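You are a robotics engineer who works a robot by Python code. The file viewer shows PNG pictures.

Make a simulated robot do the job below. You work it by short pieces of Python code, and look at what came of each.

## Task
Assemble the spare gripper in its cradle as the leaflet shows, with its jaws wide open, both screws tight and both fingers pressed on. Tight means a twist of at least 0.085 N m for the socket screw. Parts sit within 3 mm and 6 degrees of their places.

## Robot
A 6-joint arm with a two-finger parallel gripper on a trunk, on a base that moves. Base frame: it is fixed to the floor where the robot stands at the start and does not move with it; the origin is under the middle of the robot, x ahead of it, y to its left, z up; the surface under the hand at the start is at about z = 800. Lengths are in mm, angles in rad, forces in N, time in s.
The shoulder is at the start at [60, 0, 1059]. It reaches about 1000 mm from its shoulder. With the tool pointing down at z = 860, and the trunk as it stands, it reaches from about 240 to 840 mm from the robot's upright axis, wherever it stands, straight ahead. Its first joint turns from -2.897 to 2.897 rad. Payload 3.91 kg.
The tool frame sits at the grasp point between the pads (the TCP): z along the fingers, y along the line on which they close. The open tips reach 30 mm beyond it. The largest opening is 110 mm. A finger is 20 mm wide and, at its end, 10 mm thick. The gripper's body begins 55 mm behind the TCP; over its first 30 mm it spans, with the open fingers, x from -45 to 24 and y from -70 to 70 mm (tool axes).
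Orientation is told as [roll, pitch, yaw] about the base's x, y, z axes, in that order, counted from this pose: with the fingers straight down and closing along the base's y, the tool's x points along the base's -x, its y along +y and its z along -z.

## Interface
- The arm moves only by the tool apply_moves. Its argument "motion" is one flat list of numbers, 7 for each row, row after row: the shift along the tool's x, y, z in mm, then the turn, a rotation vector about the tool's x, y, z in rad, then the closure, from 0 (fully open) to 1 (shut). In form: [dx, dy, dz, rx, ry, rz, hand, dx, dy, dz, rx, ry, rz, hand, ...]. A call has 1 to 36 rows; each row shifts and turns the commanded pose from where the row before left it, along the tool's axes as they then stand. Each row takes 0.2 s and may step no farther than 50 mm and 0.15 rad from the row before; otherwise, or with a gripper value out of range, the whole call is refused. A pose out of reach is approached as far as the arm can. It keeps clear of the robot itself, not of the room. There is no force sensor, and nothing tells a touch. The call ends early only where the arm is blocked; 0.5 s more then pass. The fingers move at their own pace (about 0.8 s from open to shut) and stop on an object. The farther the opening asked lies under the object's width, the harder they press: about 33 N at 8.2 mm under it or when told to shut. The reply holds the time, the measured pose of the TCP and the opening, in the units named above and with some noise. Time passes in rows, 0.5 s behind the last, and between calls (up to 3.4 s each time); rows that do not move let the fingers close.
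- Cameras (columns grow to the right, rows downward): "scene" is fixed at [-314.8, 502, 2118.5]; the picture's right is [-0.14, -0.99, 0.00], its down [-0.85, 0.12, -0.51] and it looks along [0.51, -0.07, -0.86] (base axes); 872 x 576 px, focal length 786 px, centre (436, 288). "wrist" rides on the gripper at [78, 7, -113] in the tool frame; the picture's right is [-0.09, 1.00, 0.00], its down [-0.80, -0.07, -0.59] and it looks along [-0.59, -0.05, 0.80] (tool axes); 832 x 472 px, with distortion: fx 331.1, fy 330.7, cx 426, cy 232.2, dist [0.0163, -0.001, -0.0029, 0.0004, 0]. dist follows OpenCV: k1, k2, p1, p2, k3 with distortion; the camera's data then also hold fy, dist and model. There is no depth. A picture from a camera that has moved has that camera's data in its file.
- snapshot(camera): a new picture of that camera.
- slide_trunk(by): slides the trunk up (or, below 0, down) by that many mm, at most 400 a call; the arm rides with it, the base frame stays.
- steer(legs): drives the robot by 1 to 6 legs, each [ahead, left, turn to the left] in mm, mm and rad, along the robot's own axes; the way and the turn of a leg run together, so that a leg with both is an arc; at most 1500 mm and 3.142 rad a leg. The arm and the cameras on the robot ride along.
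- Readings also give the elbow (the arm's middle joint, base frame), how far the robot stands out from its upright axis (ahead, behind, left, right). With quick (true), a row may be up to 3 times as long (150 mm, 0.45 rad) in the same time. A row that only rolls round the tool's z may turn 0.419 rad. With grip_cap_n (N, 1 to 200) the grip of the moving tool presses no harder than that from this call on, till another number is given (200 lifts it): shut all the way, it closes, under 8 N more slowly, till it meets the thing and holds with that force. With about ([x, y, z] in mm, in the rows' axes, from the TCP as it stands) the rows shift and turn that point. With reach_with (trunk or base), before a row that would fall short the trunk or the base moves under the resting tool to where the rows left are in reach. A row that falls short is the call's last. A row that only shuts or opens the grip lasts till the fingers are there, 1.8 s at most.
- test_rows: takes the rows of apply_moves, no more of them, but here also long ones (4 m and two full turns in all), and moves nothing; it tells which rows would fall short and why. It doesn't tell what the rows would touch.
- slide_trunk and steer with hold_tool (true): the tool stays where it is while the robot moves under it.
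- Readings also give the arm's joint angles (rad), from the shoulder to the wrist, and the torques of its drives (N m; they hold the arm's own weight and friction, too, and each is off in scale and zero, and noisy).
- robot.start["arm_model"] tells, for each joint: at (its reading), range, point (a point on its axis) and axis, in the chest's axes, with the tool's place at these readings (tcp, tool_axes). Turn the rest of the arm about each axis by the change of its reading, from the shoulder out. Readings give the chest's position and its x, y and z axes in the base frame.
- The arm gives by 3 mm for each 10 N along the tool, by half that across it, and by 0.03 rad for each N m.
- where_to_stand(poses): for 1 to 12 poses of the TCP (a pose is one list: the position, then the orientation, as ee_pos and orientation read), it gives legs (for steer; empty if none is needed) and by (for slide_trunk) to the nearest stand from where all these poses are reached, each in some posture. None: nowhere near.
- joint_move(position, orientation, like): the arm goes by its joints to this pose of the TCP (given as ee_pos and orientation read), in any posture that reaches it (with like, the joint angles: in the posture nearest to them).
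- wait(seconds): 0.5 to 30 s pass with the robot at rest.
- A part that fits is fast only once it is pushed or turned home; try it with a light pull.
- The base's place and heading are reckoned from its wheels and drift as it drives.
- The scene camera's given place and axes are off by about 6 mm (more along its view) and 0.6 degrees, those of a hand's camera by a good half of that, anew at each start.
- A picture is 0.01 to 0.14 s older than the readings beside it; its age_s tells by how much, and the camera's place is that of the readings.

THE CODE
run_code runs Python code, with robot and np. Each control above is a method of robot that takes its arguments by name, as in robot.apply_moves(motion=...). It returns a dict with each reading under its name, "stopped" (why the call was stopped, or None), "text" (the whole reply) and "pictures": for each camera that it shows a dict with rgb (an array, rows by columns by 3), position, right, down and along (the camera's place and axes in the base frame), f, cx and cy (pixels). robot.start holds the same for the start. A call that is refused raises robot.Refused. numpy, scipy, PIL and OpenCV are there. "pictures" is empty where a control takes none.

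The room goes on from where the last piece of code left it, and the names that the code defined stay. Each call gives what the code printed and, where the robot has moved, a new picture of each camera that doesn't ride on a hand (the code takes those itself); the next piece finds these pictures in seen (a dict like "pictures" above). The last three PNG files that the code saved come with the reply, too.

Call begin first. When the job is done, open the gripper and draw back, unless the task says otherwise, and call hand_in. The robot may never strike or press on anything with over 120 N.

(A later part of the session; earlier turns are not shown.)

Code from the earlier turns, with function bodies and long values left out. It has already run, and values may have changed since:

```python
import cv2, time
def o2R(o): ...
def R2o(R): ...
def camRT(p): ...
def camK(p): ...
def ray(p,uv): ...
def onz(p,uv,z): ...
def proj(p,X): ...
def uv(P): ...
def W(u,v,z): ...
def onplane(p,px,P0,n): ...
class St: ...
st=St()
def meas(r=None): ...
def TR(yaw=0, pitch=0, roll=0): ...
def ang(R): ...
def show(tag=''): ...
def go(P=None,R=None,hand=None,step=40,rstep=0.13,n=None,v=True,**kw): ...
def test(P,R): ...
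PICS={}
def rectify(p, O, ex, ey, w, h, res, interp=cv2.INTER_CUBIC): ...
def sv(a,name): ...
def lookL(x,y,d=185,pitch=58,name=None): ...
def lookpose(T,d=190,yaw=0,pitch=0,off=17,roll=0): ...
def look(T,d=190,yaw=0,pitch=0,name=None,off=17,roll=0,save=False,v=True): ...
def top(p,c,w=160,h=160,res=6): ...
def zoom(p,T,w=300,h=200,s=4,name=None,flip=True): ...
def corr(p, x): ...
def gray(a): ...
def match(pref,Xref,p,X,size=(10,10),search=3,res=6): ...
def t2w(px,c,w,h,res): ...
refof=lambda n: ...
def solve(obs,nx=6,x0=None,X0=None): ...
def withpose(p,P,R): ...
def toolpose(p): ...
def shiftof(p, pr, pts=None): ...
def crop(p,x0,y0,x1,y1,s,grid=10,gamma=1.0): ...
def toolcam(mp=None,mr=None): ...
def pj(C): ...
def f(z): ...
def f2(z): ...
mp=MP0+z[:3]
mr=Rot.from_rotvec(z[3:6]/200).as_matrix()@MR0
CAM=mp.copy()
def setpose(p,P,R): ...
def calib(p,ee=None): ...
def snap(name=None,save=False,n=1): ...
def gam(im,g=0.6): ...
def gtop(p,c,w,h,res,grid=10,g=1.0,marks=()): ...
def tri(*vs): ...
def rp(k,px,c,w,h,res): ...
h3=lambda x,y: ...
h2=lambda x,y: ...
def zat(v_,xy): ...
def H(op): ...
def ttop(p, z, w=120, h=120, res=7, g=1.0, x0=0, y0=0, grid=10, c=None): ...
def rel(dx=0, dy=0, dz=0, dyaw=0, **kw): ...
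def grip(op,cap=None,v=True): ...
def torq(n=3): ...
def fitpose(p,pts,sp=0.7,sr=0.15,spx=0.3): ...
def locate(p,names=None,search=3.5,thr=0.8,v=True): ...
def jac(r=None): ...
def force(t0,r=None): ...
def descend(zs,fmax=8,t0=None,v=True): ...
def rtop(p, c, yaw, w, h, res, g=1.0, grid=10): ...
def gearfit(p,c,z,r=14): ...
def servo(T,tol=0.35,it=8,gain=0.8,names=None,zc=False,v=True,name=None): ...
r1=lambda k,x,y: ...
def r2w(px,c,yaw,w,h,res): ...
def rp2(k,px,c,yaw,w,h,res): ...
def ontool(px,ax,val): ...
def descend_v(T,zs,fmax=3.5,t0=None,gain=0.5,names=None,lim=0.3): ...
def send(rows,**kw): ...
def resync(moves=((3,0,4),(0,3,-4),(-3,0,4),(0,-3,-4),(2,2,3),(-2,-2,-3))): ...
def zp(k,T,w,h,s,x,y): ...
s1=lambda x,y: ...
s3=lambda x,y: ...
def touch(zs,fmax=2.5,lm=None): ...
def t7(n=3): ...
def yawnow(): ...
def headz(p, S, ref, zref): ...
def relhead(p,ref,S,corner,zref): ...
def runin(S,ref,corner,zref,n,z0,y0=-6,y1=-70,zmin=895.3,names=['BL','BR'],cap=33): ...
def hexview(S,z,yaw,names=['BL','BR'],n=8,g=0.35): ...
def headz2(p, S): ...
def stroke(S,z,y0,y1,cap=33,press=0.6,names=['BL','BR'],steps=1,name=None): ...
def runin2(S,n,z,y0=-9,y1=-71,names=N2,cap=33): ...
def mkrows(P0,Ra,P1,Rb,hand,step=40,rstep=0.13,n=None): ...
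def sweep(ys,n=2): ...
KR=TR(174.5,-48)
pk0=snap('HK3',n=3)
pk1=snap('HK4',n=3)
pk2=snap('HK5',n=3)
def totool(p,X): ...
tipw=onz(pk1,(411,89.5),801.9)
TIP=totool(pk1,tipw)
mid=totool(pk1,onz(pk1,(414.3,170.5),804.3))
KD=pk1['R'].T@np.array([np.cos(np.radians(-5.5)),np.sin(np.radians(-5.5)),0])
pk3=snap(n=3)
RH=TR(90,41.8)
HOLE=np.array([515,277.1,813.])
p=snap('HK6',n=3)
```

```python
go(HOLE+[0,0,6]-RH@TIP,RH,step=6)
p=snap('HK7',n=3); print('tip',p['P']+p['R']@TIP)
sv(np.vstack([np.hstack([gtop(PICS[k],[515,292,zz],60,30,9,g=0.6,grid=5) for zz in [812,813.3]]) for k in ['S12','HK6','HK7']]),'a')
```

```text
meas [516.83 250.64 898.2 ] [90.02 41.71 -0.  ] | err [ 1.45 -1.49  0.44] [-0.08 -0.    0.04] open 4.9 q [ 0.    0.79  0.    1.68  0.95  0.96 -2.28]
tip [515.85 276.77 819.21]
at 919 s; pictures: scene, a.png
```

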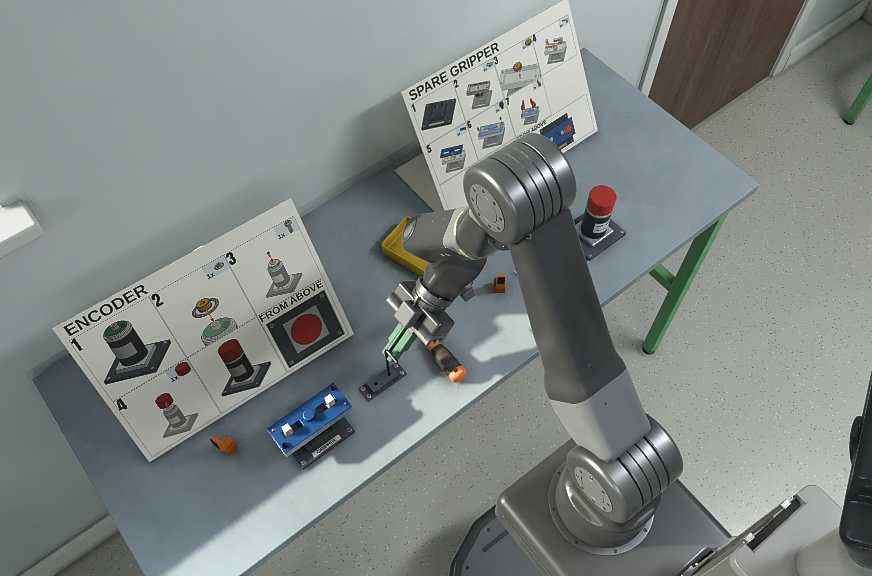

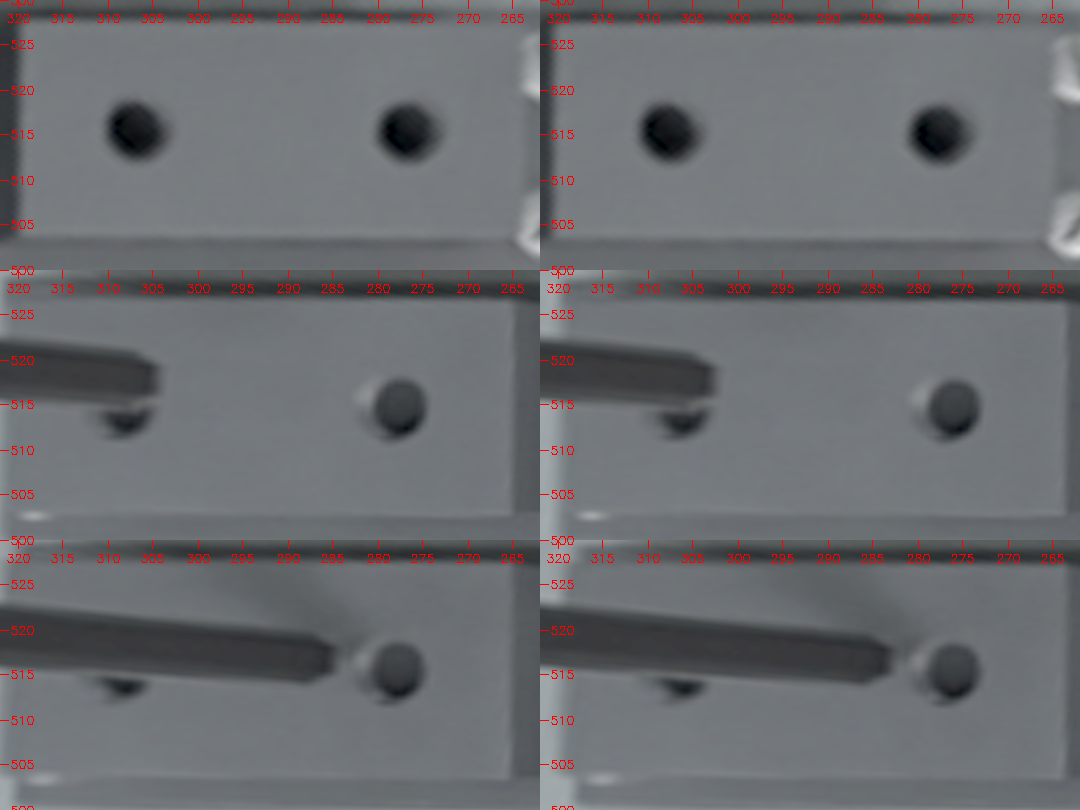

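```python
go(st.P+[-0.6,0.3,-3],v=False)
t0=np.array(st.last['joint torques']); ims=[]
for i in range(9):
    p=snap(n=2); tp=p['P']+p['R']@TIP; Fx=force(t0); print(tp,Fx,st.last['opening'])
    if i%2==0 or Fx[2]>2.5: ims.append(crop(p,385,60,440,200,5,grid=20,gamma=0.6))
    if Fx[2]>2.5 or i==8: break
    go(st.P+[0,0,-1.3],v=False)
sv(np.hstack(ims),'a')
```

```text
[515.09 277.16 816.37] [0. 0. 0.] 4.9
[515.   277.82 814.92] [-0.06 -0.42  0.22] 4.9
[514.75 276.83 812.96] [ 0.27 -0.07  0.17] 4.9
[514.71 277.04 811.8 ] [0.3  0.02 0.37] 4.9
[514.92 276.53 811.02] [-0.71 -0.11  0.52] 4.9
[515.56 276.89 809.04] [ 0.18 -0.52 -1.13] 4.9
[515.52 277.63 807.1 ] [ 0.36 -0.58 -0.45] 5.0
[514.49 277.44 806.8 ] [0.91 0.42 0.39] 5.0
[515.53 277.58 805.13] [ 0.84  0.86 -1.38] 5.0
at 923 s; pictures: scene, a.png
```

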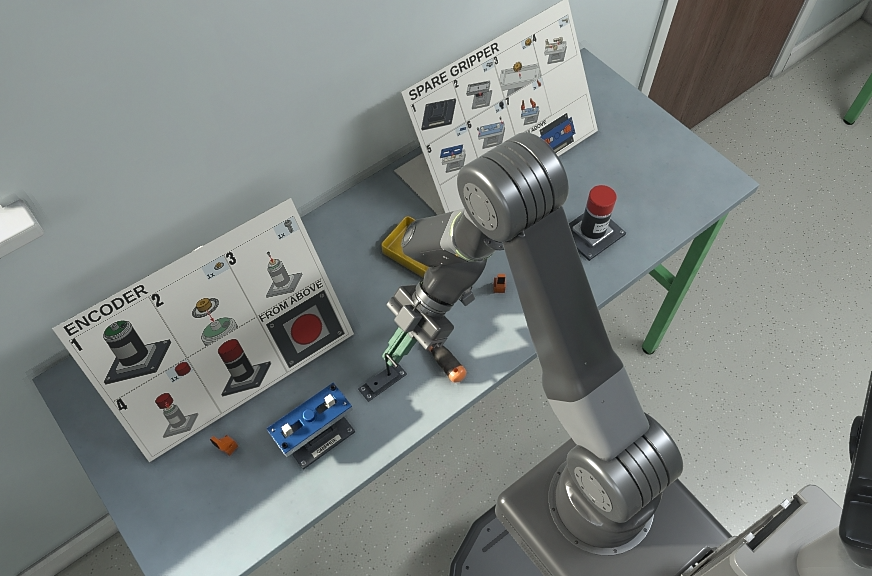

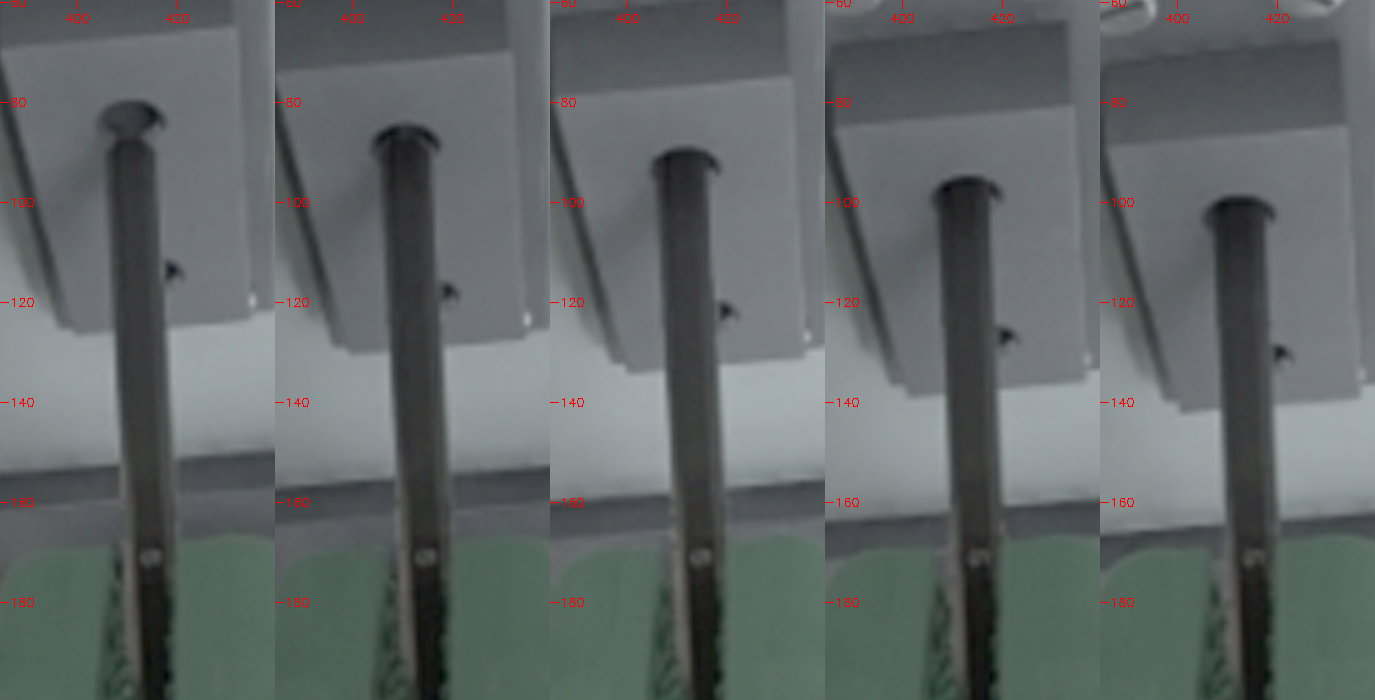

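```python
for i in range(5):
    go(st.P+[0,0,-0.8],v=False); p=snap(); tp=p['P']+p['R']@TIP; Fx=force(t0); print(tp,Fx,st.last['opening'])
    if Fx[2]>1.8: break
PHOLD=st.P.copy(); ims=[crop(snap(n=2),380,60,500,280,3.5,grid=20,gamma=0.6)]
grip(12,v=False); robot.wait(seconds=1); ims.append(crop(snap(n=2),380,60,500,280,3.5,grid=20,gamma=0.6))
grip(24,v=False); robot.wait(seconds=1); ims.append(crop(snap('HK8',n=2),380,60,500,280,3.5,grid=20,gamma=0.6))
sv(np.hstack(ims),'a')
```

```text
[515.28 277.48 805.07] [ 0.78 -0.41 -0.12] 5.0
[515.51 276.93 804.1 ] [ 0.74 -0.07  0.06] 5.0
[515.12 277.21 803.16] [1.86 0.43 0.16] 5.0
[515.09 277.44 802.89] [ 0.65 -0.29  4.83] 5.0
at 929 s; pictures: scene, a.png
```

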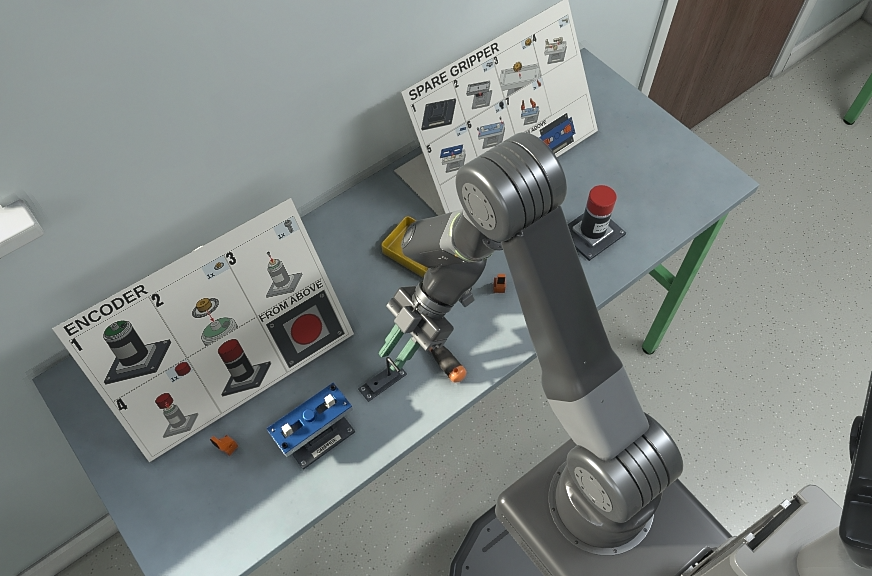

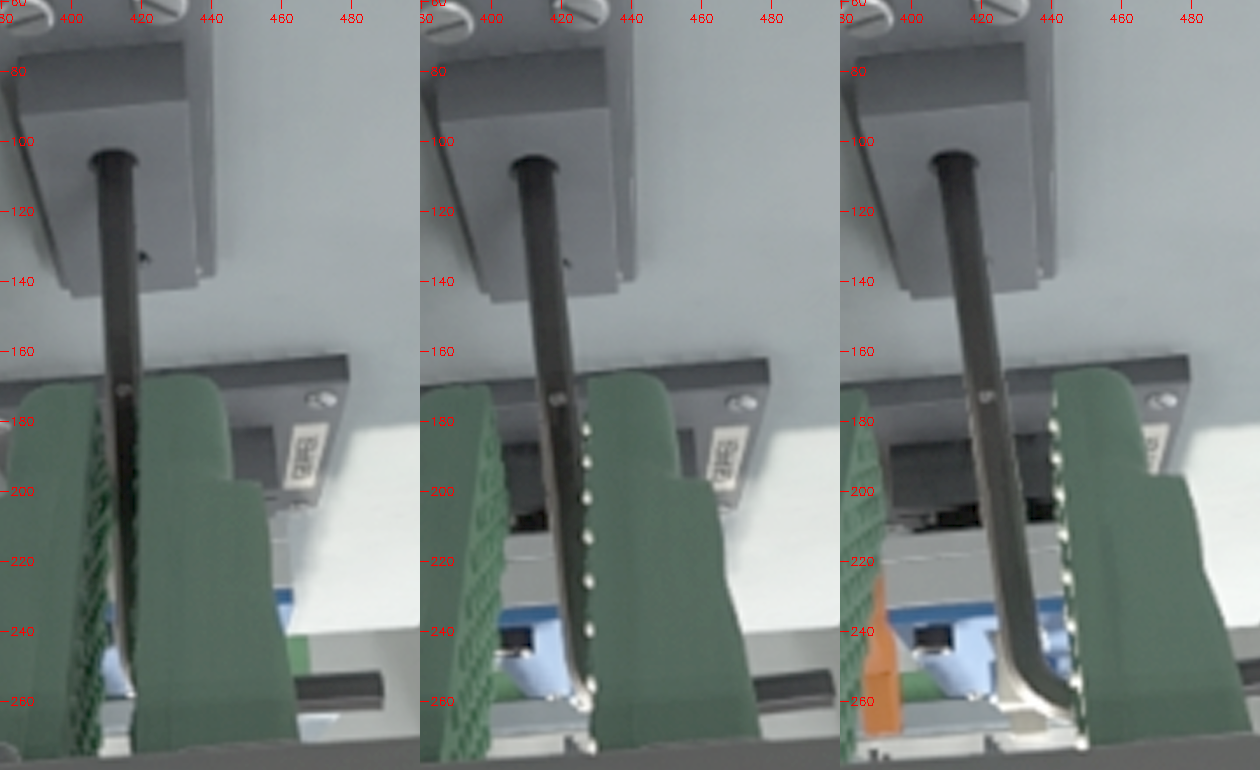

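```python
go(st.P+[0,-40,8],step=8,hand=H(40),v=False)
go(st.P+[0,0,25],step=15,hand=H(70),v=False); p=snap('HK9',n=3)
go([515,230,990],TR(90,20),v=False); go([515,277,990],TR(140,0),v=False); 
P,R=lookpose([507,277,860],200,180,15,20); print(P,P+R@CAM,test(P,R))
go(P+[0,0,15],R); p=snap('HK10',n=3)
sv(np.hstack([crop(PICS['HK9'],360,0,520,230,4,grid=20,gamma=0.6),crop(p,360,0,520,230,4,grid=20,gamma=0.6)]),'a')
```

```text
[516.69 288.05 934.66] [ 621.72  277.   1023.83] every row is in reach
 meas [516.45 289.83 950.  ] [-179.9    15.24    0.29] | err [-0.26  1.76  0.32] [-0.26  0.22  0.17] open 69.8 q [-0.42  0.69  0.    1.56  0.11  1.13 -2.81]
at 937 s; pictures: scene, a.png
```

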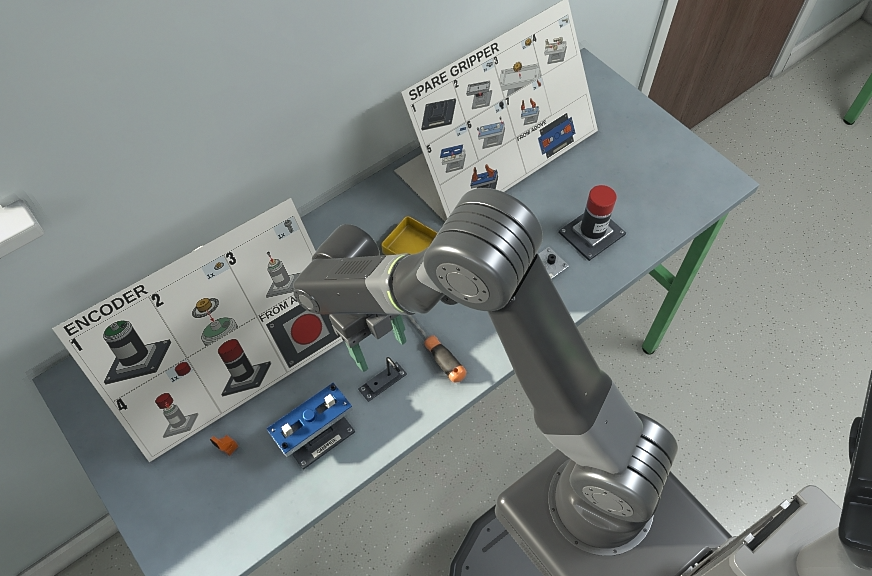

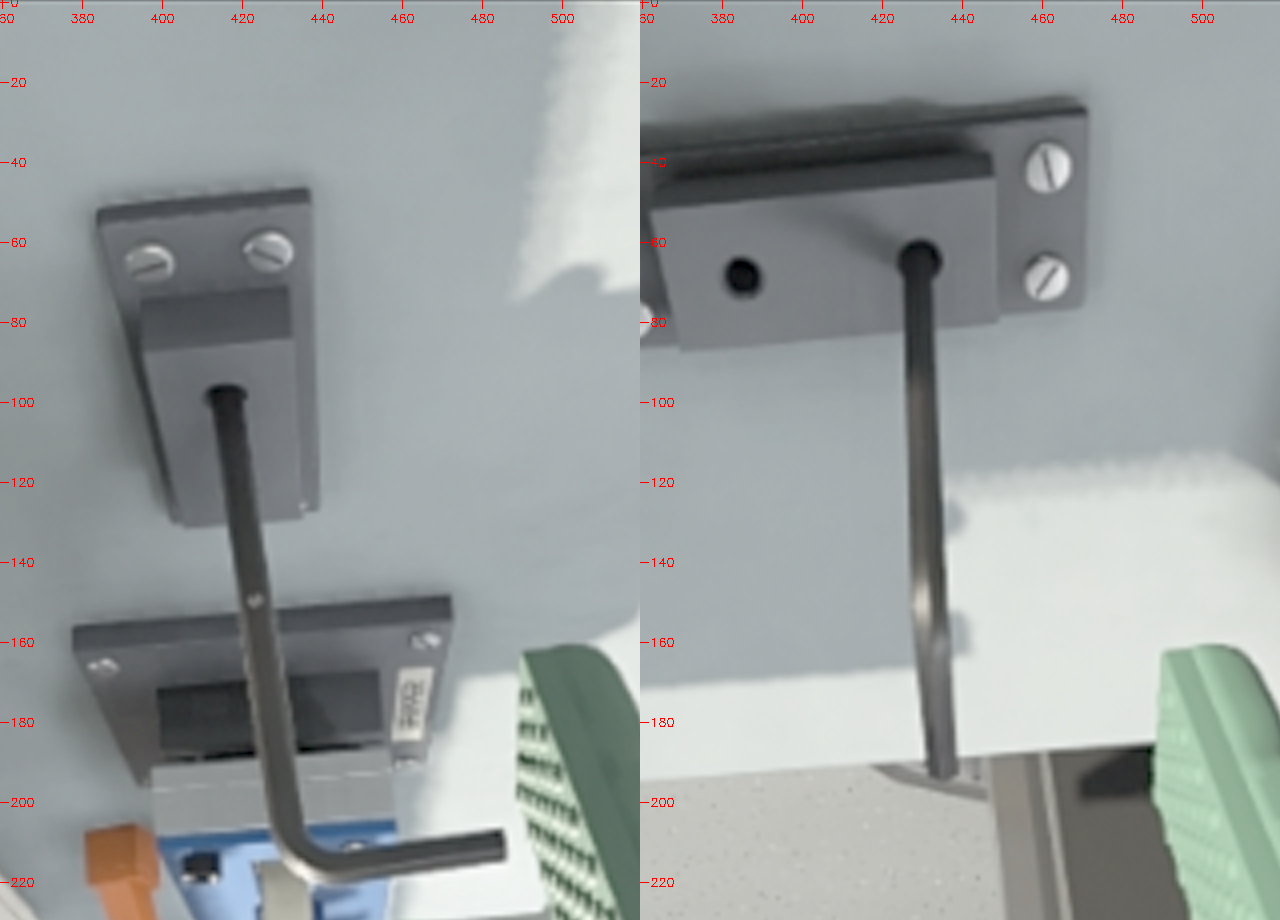

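```python
a,b=PICS['HK9'],PICS['HK10']
hb=tri((a,(416,98.5)),(b,(429.2,64.5))); en=tri((a,(485.3,210.5)),(b,(435,192.5))); print(hb,en)
def plane(p,p1,p2): return np.cross(ray(p,p1)[1],ray(p,p2)[1])
d=np.cross(plane(a,(416.3,102),(430.5,203)),plane(b,(429.2,68),(431.7,145))); d/=np.linalg.norm(d)*np.sign(d[2]); print(d,np.degrees(d[:2]))
B0=hb[0]; corner=B0+d*((en[0]-B0)@d); sa=en[0]-corner; print('corner',corner,'short',sa,np.linalg.norm(sa), 'len above hole',(corner-B0)@d)
zt=-d; xt=-sa/np.linalg.norm(sa); RK=np.array([xt,np.cross(zt,xt),zt]).T; print(ang(RK))
```

```text
(array([515.49, 277.68, 812.8 ]), [0.79, 0.87]) (array([476.46, 279.9 , 893.22]), [0.16, 0.16])
[-0.07  0.02  1.  ] [-3.88  1.43]
corner [509.88 279.75 895.49] short [-33.41   0.15  -2.27] 33.49115472835262 len above hole 82.89844569693174
[179.74  -3.89   1.41]
at 937 s; pictures: none, as the robot has not moved
```

```python
go(corner+d*50,RK,hand=H(30),step=15); 
go(corner+d*2,RK,step=8)
p=snap('HK11',n=3); 
im=crop(p,350,80,490,280,5,grid=20,gamma=0.6)
for zz in [0,20,40,60,80,85]:
    q=proj(p,p['P']+p['R']@np.array([0,0,zz]))[0]; cv2.circle(im,(int((q[0]+.5-350)*5),int((q[1]+.5-80)*5)),3,(255,0,0),-1)
for xx in [-10,-20,-30]:
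    q=proj(p,p['P']+p['R']@np.array([xx,0,2]))[0]; cv2.circle(im,(int((q[0]+.5-350)*5),int((q[1]+.5-80)*5)),3,(255,255,0),-1)
sv(im,'a')
```

```text
meas [506.97 281.46 945.9 ] [179.99  -3.84   1.55] | err [0.49 0.41 0.59] [-0.12  0.05  0.25] open 41.3 q [-0.48  0.58  0.    1.82 -0.08  0.7  -2.62]
 meas [510.28 280.   898.5 ] [179.93  -3.67   1.6 ] | err [0.56 0.16 1.07] [-0.18  0.22  0.19] open 29.8 q [-0.48  0.69  0.    1.83 -0.1   0.58 -2.6 ]
at 939 s; pictures: scene, a.png
```

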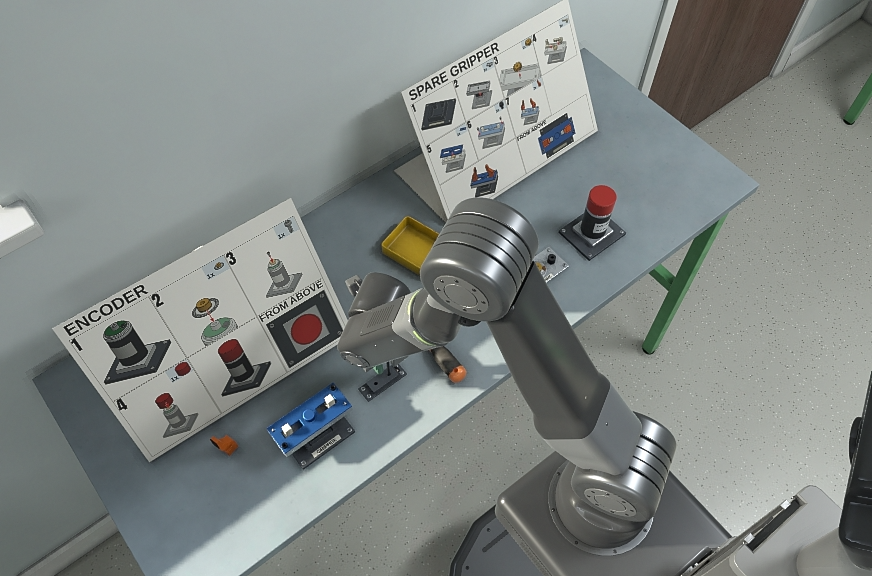

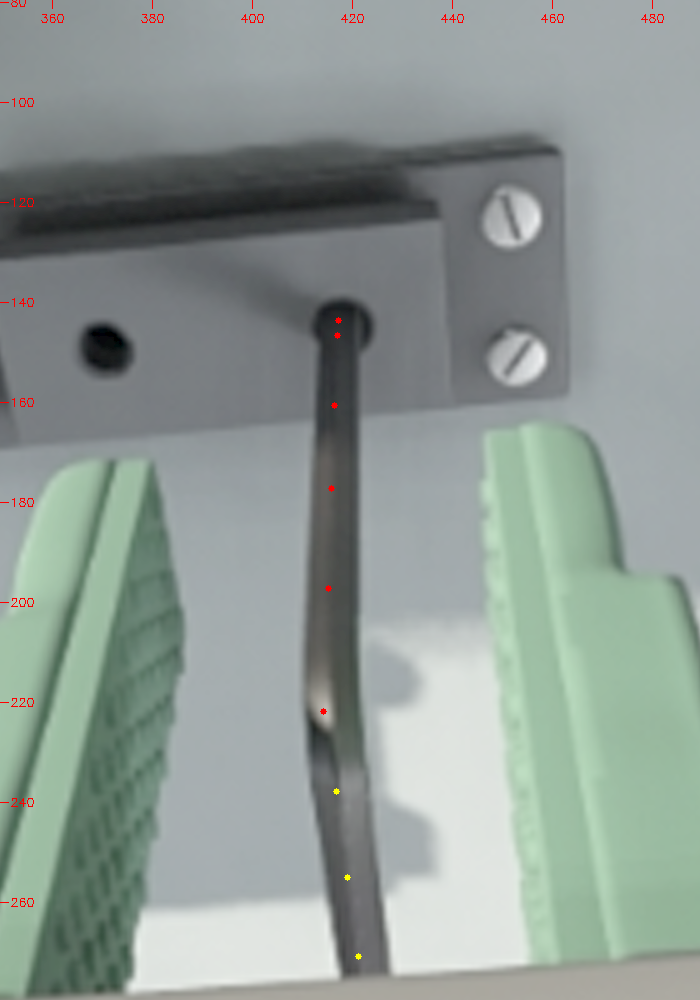

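```python
rel(0,0.4,0,v=False); PTOP=st.P.copy()
grip(0,cap=200); t0=torq(1); pg=snap('HK12',n=2)
for s_ in [3,4,5,15]:
    go(st.P+d*s_,v=False,step=5); print(force(t0),st.last['opening'])
go([480,300,950],TR(170),v=False,step=20)
p=snap('HK13',n=4); im=crop(p,395,120,440,190,14,grid=10,gamma=0.7)
for zz in [60,80,95.5]:
    q=proj(p,p['P']+p['R']@np.array([0,0,zz]))[0]; cv2.circle(im,(int((q[0]+.5-395)*14),int((q[1]+.5-120)*14)),3,(255,0,0),-1)
sv(im,'a'); print(totool(pg,np.array([515.3,277.4,803.1])))
```

```text
grip meas [509.2  279.93 898.8 ] [-179.96   -3.67    1.6 ] | err [-0.52  0.49  1.36] [-0.18  0.22  0.31] open 4.4 q [-0.48  0.69  0.    1.83 -0.1   0.58 -2.61]
[ 0.93 -0.31  0.01] 4.3
[-1.08  0.46  1.56] 4.3
[ 0.3   0.22 -0.86] 4.3
[-1.56 -1.01  2.08] 4.3
[-0.57  0.12 94.88]
at 945 s; pictures: scene, a.png
```

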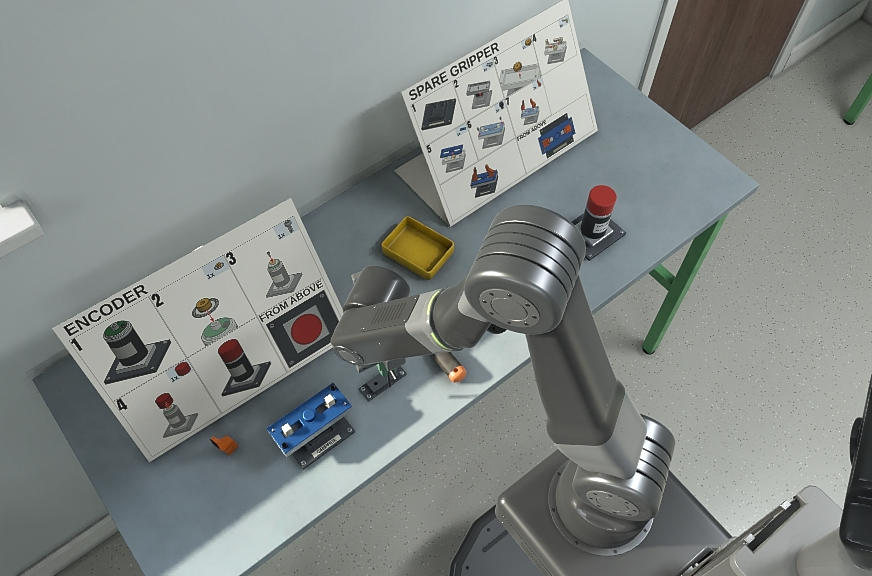

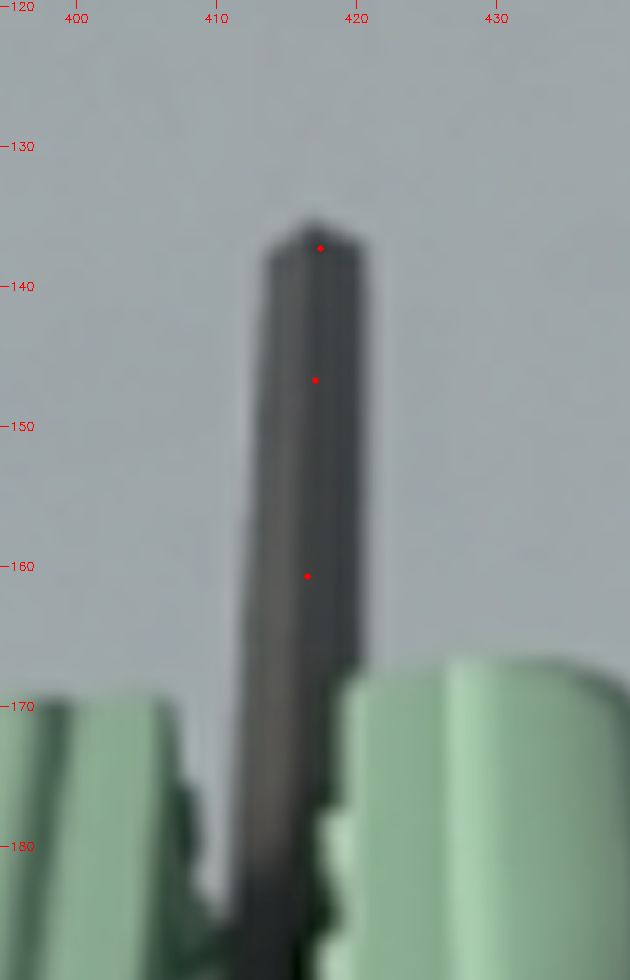

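```python
tc=toolcam(mp,mr)
v0=ontool((416.9,135.2),2,94.9); v1=ontool((413.6,137.8),2,94.9); v2=ontool((420.8,136.9),2,94.9); print(v0,v1,v2)
TIP=np.array([(v0[0]-2.8+v1[0]+v2[0]-2.8)/3,(v0[1]+v1[1]+v2[1])/3,94.9]); print(TIP)
def tipgo(X,yaw,**kw):
    R=TR(yaw); kw.setdefault('v',False); return go(np.array(X,float)-R@TIP,R,**kw)
tipgo([480,320,910],100,step=20); tipgo([490,450,915],20,step=25); resync()
tipgo([497,516,900],0,step=20); tipgo([497,516,874],0,step=8)
p=snap('T1',n=10); locate(p,['BL','BR'])
def hexim(p,S,z,w=16,res=24):
    im=top(p,[S[0],S[1],z],w,w,res).astype(np.float32).mean(2); c=w*res//2; k=int(3.6*res)
    lo,hi=np.percentile(im[c-k:c+k,c-k:c+k],[0.5,95]); im=np.clip((im-lo)/(hi-lo),0,1)**0.8*255
    return np.repeat(im.astype(np.uint8)[...,None],3,2)
sv(np.hstack([gtop(p,[497,503.7,870.3],16,16,24,g=0.5,grid=2),hexim(p,[497,503.7],870.3)]),'a'); sv(p['rgb'],'b')
```

```text
[ 1.59 -0.12 94.9 ] [ 0.08 -2.42 94.9 ] [ 0.25  2.26 94.9 ]
[-1.22 -0.09 94.9 ]
resync [ 0.62 -0.57 -0.42] [-0.03  0.1   0.25]
locate [('BL', 0.95), ('BR', 0.97)] shift [0.44 0.18 0.11] res [ 0.  0. -0.  0.] -> P [495.88 516.89 968.87] [ 0.05  0.12 -0.12] P-cmd [ 0.13  0.76 -0.06]
at 957 s; pictures: scene, a.png, b.png
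```

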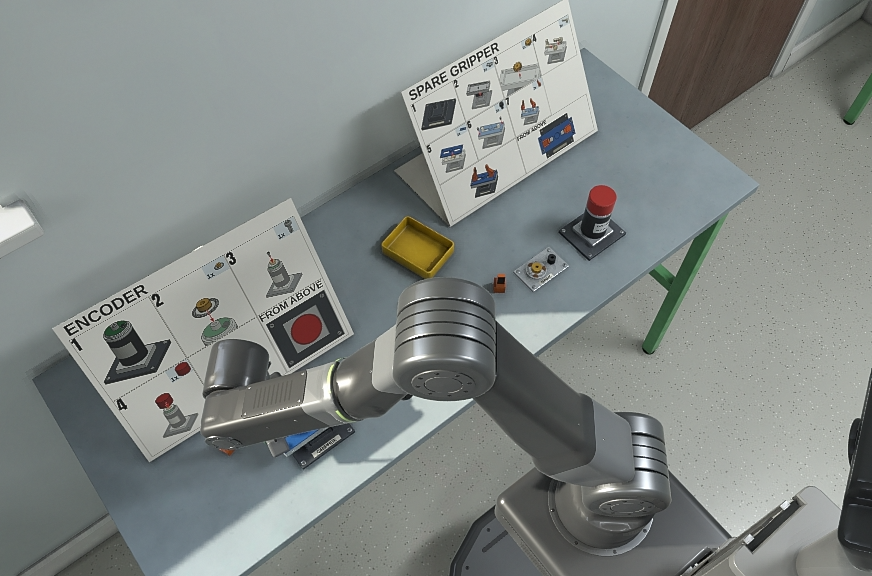

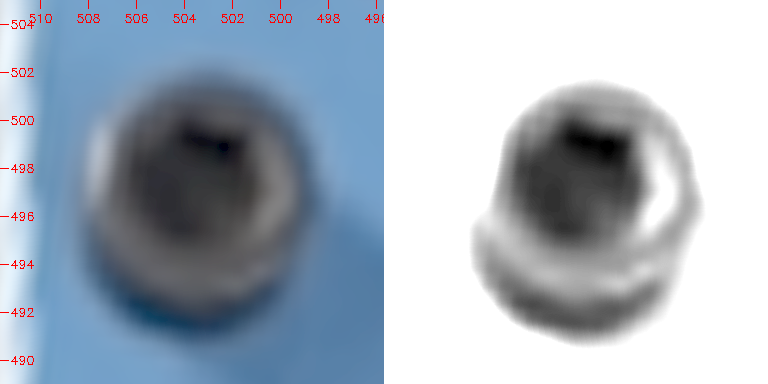

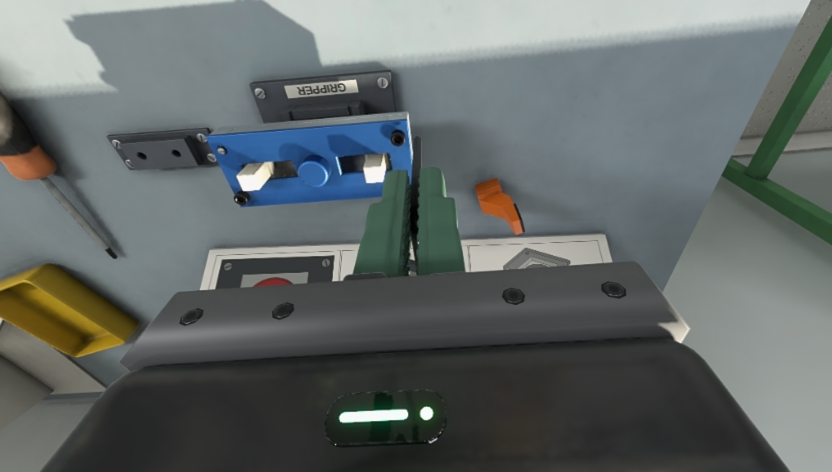

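```python
def tipof(p): return p['P']+p['R']@TIP
def tipservo(X,names,tol=0.3,it=8):
    for i in range(it):
        p=snap(n=2); locate(p,names,v=False); e=np.array(X)-tipof(p)
        if np.linalg.norm(e[:2])<tol: break
        if i<it-1: go(st.P+0.7*e*[1,1,0],v=False)
    print('tipservo',i,e); return p
def tipdown(X,names,n=8,dz=0.8,fmax=3,t0=None):
    if t0 is None: t0=torq(2)
    cor=np.zeros(3)
    for i in range(n):
        go(st.P+cor+[0,0,-dz],v=False); p=snap('last',n=2); locate(p,names,v=False); tp=tipof(p); Fx=force(t0)
        e=np.array([X[0]-tp[0],X[1]-tp[1],0]); cor=0.5*e if np.linalg.norm(e)>0.3 else 0*e
        print('tip',tp,'F',Fx,'t7',st.last['joint torques'][6])
        if Fx[2]>fmax: break
    return p,t0
N1=['BL','BR']; S1=[497.6,503.1]
tipgo([S1[0],S1[1]-0.5,873],15,step=6)
p=tipservo([S1[0],S1[1],872.5],N1); a=ttop(p,870.3,20,20,18,g=0.5,grid=2)
p,t0=tipdown(S1,N1,n=10)
sv(np.hstack([a,ttop(p,870.3,20,20,18,g=0.5,grid=2)]),'a')
```

```text
tipservo 7 [ 0.28  0.04 -0.41]
tip [497.5  503.56 872.35] F [ 0.06 -0.02  0.38] t7 -0.15
tip [497.66 503.58 871.1 ] F [-0.19 -0.42  0.36] t7 -0.15
tip [497.69 503.55 870.99] F [-0.19  0.01 -0.51] t7 -0.19
tip [498.53 502.99 870.17] F [-0.38 -0.28  0.27] t7 -0.22
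tip [497.77 503.46 869.  ] F [-0.65 -1.26  1.05] t7 -0.14
tip [497.83 503.49 868.83] F [-1.07 -1.45  2.01] t7 -0.18
tip [497.81 503.33 867.45] F [ 0.2  -0.63  1.31] t7 -0.15
tip [497.63 503.32 866.94] F [1.55 1.8  0.37] t7 -0.2
tip [497.7  503.33 866.51] F [0.39 0.39 1.58] t7 -0.13
tip [497.74 503.07 865.96] F [-1.68  1.07  2.57] t7 -0.17
at 966 s; pictures: scene, a.png
```

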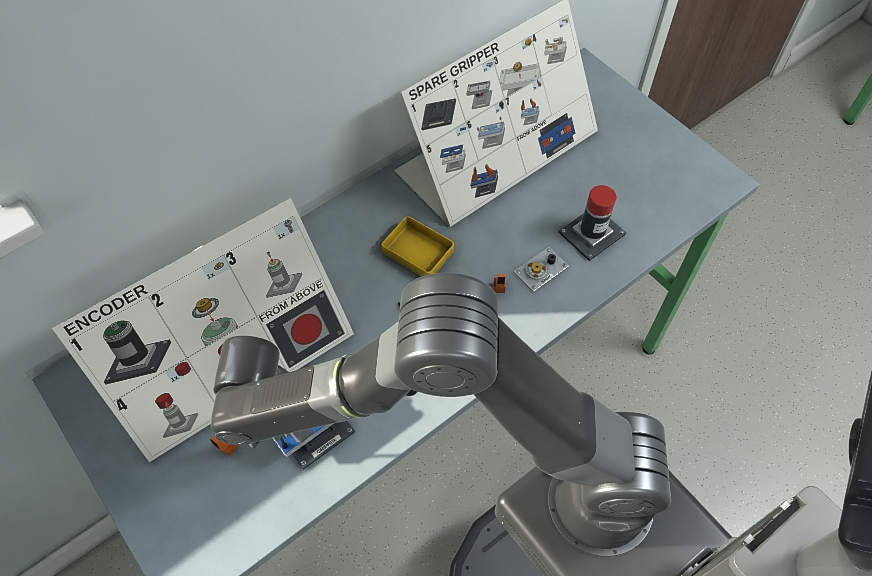

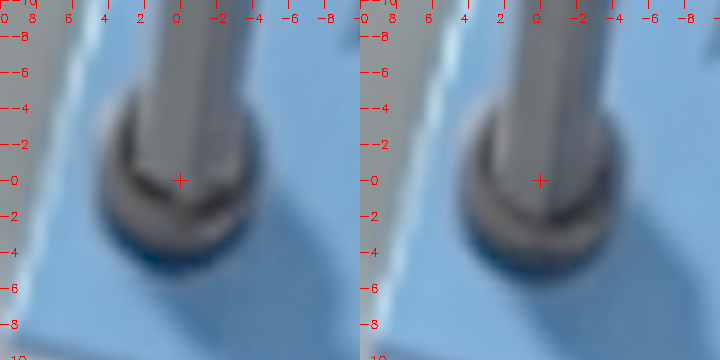

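```python
def twist(dy,nmax,tmax,base,n=3,stop_sign=1):
    X=st.P+st.R@TIP; y=yawnow(); log=[]
    for i in range(nmax):
        y+=dy; tipgo(X,y); T=[st.last['joint torques'][6]]
        for k in range(n-1): st.last=robot.wait(seconds=0.5); T.append(st.last['joint torques'][6])
        tq=np.mean(T)-base; log.append((y,tq,ang(meas()[1])[0]-y,st.last['opening']))
        print('yaw %.1f twist %.3f lag %.2f open %.1f'%log[-1],'F',force(t0))
        if tq*stop_sign>tmax: break
    return np.array(log)
base=np.mean([robot.wait(seconds=0.5)['joint torques'][6] for i in range(8)]); print('base',base)
L1=twist(-3,16,0.17,-0.18)
```

```text
base -0.16499999999999998
yaw 12.0 twist 0.080 lag 0.02 open 4.3 F [1.87 1.93 2.29]
yaw 9.0 twist 0.140 lag 0.15 open 4.4 F [0.69 0.62 3.13]
yaw 6.0 twist 0.190 lag 0.06 open 4.4 F [1.78 1.66 5.22]
at 975 s; pictures: scene
```

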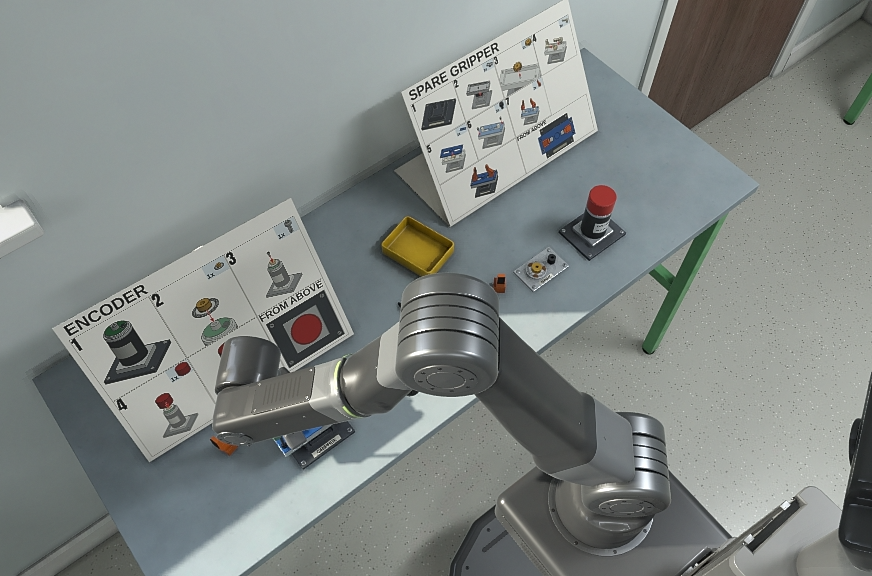

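```python
T=np.array([robot.wait(seconds=0.5)['joint torques'][6] for i in range(12)])+0.175; print(T,T.mean())
L1=twist(-1.5,3,0.195,-0.175,n=6)
p=snap(n=3); locate(p,N1); sv(np.hstack([ttop(p,870.3,24,24,15,g=0.5,grid=2),crop(p,395,125,440,225,3.6,grid=20,gamma=0.6)[:360]]),'a')
```

```text
[0.2  0.18 0.18 0.14 0.2  0.17 0.12 0.17 0.09 0.15 0.1  0.08] 0.15333333333333332
yaw 4.5 twist 0.158 lag 0.18 open 4.4 F [1.84 0.84 5.27]
yaw 3.0 twist 0.177 lag 0.48 open 4.4 F [2.18 1.46 4.87]
yaw 1.5 twist 0.193 lag 0.03 open 4.4 F [2.3  1.91 4.28]
locate [('BL', 0.95), ('BR', 0.96)] shift [0.36 0.35 0.15] res [ 0.1 -0.  -0.   0.1] -> P [496.01 502.76 960.9 ] [ 1.57  0.3  -0.05] P-cmd [0.28 0.65 0.96]
at 991 s; pictures: scene, a.png
```

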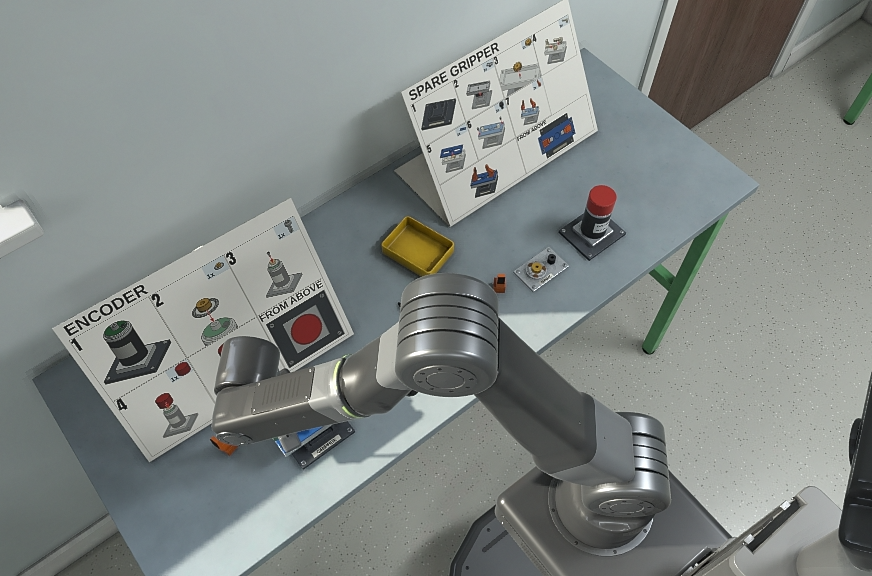

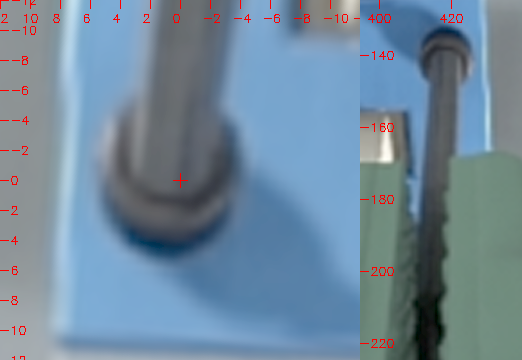

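```python
L1=twist(-2,12,0.265,-0.175,n=4)
T=np.array([robot.wait(seconds=0.5)['joint torques'][6] for i in range(8)])+0.175; print(T,T.mean())
```

```text
yaw -0.5 twist 0.195 lag 0.45 open 4.5 F [1.04 0.55 4.93]
yaw -2.5 twist 0.170 lag 0.04 open 4.5 F [1.85 1.74 2.79]
yaw -4.5 twist 0.217 lag 0.44 open 4.5 F [2.19 2.02 2.97]
yaw -6.5 twist 0.225 lag 0.09 open 4.5 F [1.53 0.86 2.33]
yaw -8.5 twist 0.190 lag 0.37 open 4.5 F [1.93 1.44 2.97]
yaw -10.5 twist 0.207 lag 0.08 open 4.7 F [1.82 1.76 2.99]
yaw -12.5 twist 0.202 lag 0.07 open 4.4 F [2.66 1.02 2.91]
yaw -14.5 twist 0.217 lag 0.13 open 4.5 F [2.24 2.06 4.7 ]
yaw -16.5 twist 0.190 lag 0.12 open 4.5 F [1.04 0.51 5.25]
yaw -18.5 twist 0.222 lag -0.06 open 4.5 F [0.93 0.53 5.02]
yaw -20.5 twist 0.207 lag 0.34 open 4.8 F [1.81 1.53 2.85]
yaw -22.5 twist 0.207 lag -0.12 open 4.9 F [0.67 0.75 2.22]
[0.21 0.12 0.18 0.17 0.19 0.21 0.12 0.17] 0.17625
at 1020 s; pictures: scene
```

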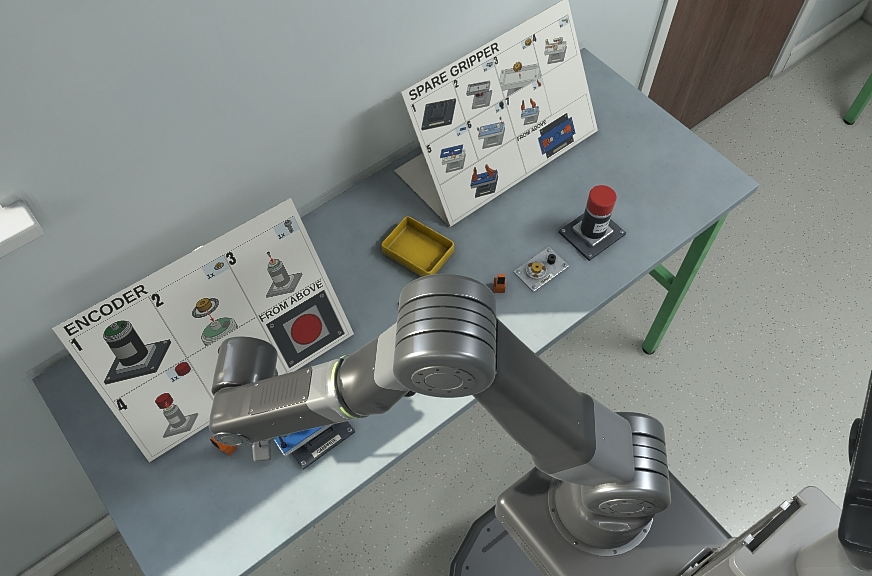

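```python
p=snap('T2',n=4); locate(p,N1)
sv(np.hstack([crop(PICS['HK13'],385,125,455,285,5,grid=20,gamma=0.5),crop(p,385,125,455,285,5,grid=20,gamma=0.5),np.vstack([ttop(p,870.3,20,20,20,g=0.5,grid=2),gtop(p,[497.6,503.1,870.3],20,20,20,g=0.5,grid=2)])]),'a')
```

```text
locate [('BL', 0.93), ('BR', 0.98)] shift [0.46 0.32 0.31] res [ 0.1 -0.1 -0.1  0.2] -> P [496.71 503.76 960.5 ] [-22.54   0.24  -0.28] P-cmd [0.8  1.19 0.57]
at 1020 s; pictures: a.png
```

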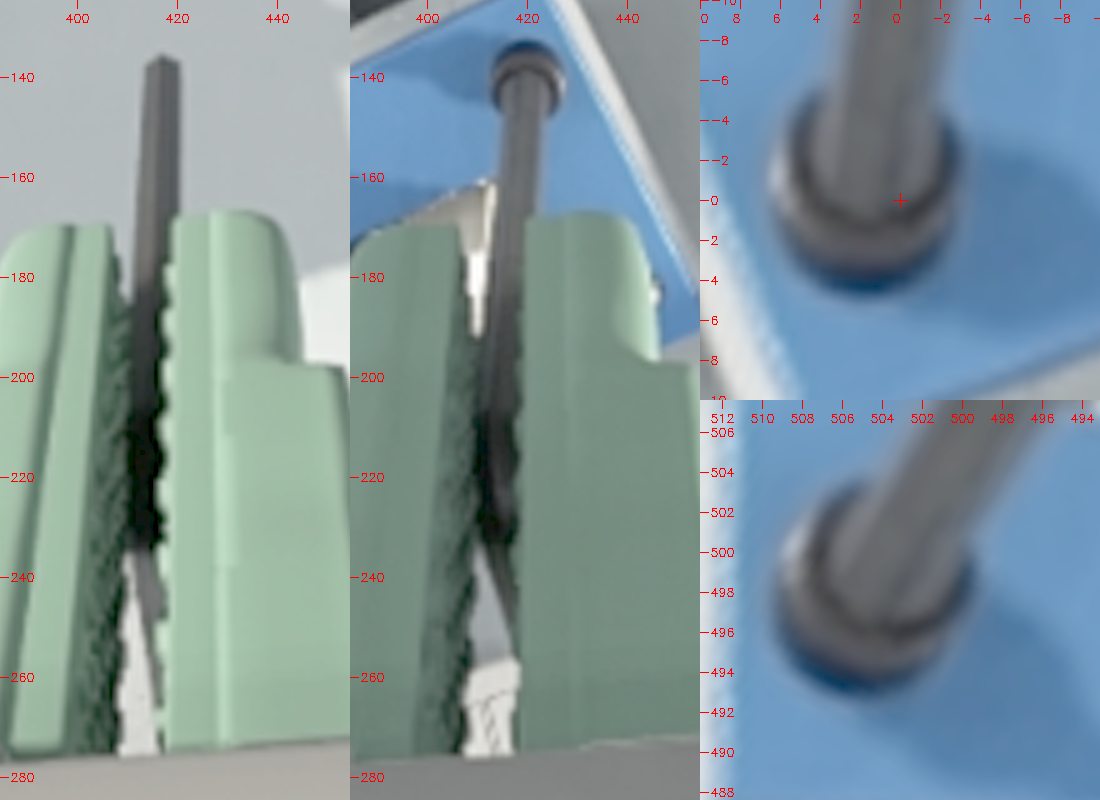

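```python
L=twist(1.5,8,-0.01,-0.175,n=2,stop_sign=-1)
for dz in [1.5,1.5,1.5,2,4]:
    go(st.P+[0,0,dz],v=False); print(force(t0),st.last['joint torques'][6],st.last['opening'])
y=yawnow(); tipgo([497,516,876],y,step=8)
p=snap('T3',n=10); locate(p,N1)
sv(np.hstack([gtop(p,[497,503.7,870.3],16,16,24,g=0.5,grid=2),hexim(p,[497,503.7],870.3),crop(p,405,125,429,149,16,grid=10,gamma=0.6)]),'a')
```

```text
yaw -21.0 twist 0.155 lag 0.10 open 4.9 F [1.7  1.49 4.97]
yaw -19.5 twist 0.115 lag 0.03 open 4.4 F [2.24 2.3  4.52]
yaw -18.0 twist 0.045 lag 0.02 open 4.3 F [1.92 2.07 5.1 ]
yaw -16.5 twist 0.015 lag -0.16 open 4.3 F [1.76 1.61 5.27]
yaw -15.0 twist -0.005 lag -0.11 open 4.3 F [1.67 2.09 4.86]
[ 1.58  2.3  -0.21] -0.15 4.3
[-0.74  0.76 -0.43] -0.16 4.3
[ 0.79 -1.08 -2.75] -0.11 4.3
[ 0.22 -1.73 -5.38] -0.16 4.3
[ 0.95 -4.47 -8.8 ] -0.02 4.3
locate [('BL', 0.93), ('BR', 0.97)] shift [ 0.29 -1.85  0.28] res [-0.1  0.1 -0.  -0. ] -> P [495.61 512.8  969.46] [-15.1    0.39  -1.39] P-cmd [-0.25 -3.56 -1.47]
at 1028 s; pictures: scene, a.png
```

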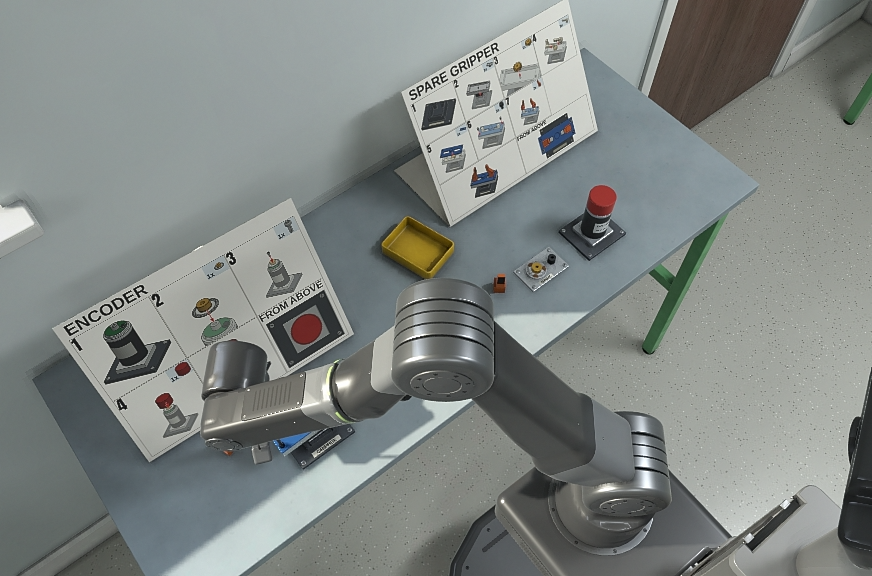

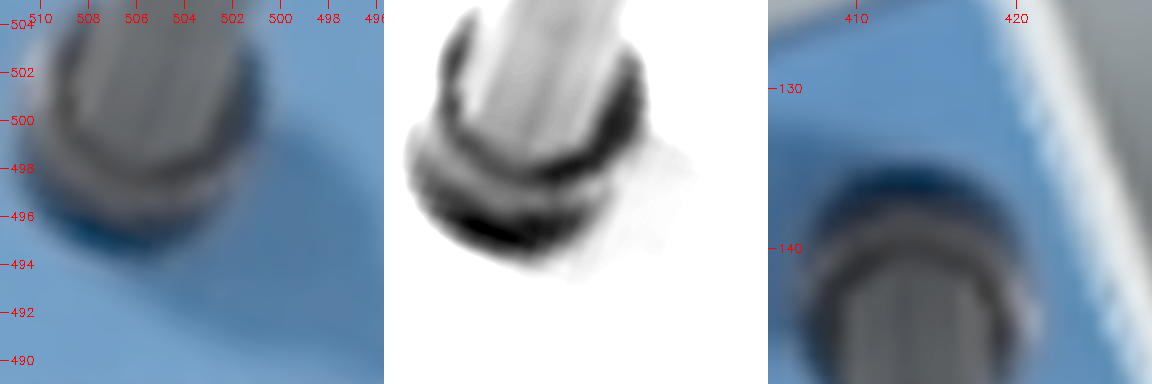

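```python
print('now',force(t0))
tipgo([497.3,503.0,875],y,step=4); print(force(t0))
for zz in [872,869,867,866]:
    tipgo([497.3,503.0,zz],y,step=3); p=snap('T4',n=2); locate(p,N1,v=False); print(zz,tipof(p),force(t0),st.last['joint torques'][6],st.last['opening'])
sv(np.hstack([crop(p,385,120,455,200,8,grid=20,gamma=0.6),gtop(p,[516,470,864],100,80,8)]),'a')
```

```text
now [  0.19 -12.22  -8.13]
[ 0.42 -3.2  -4.62]
872 [498.25 502.19 871.33] [ 0.36 -1.87 -2.2 ] -0.13 4.4
869 [497.13 503.44 868.86] [-1.3  -0.04 -1.18] -0.2 4.4
867 [497.28 504.21 867.02] [-0.06  1.05 -0.13] -0.16 4.4
866 [497.33 504.27 866.5 ] [-2.5   0.96  2.22] -0.18 4.4
at 1031 s; pictures: scene, a.png
```

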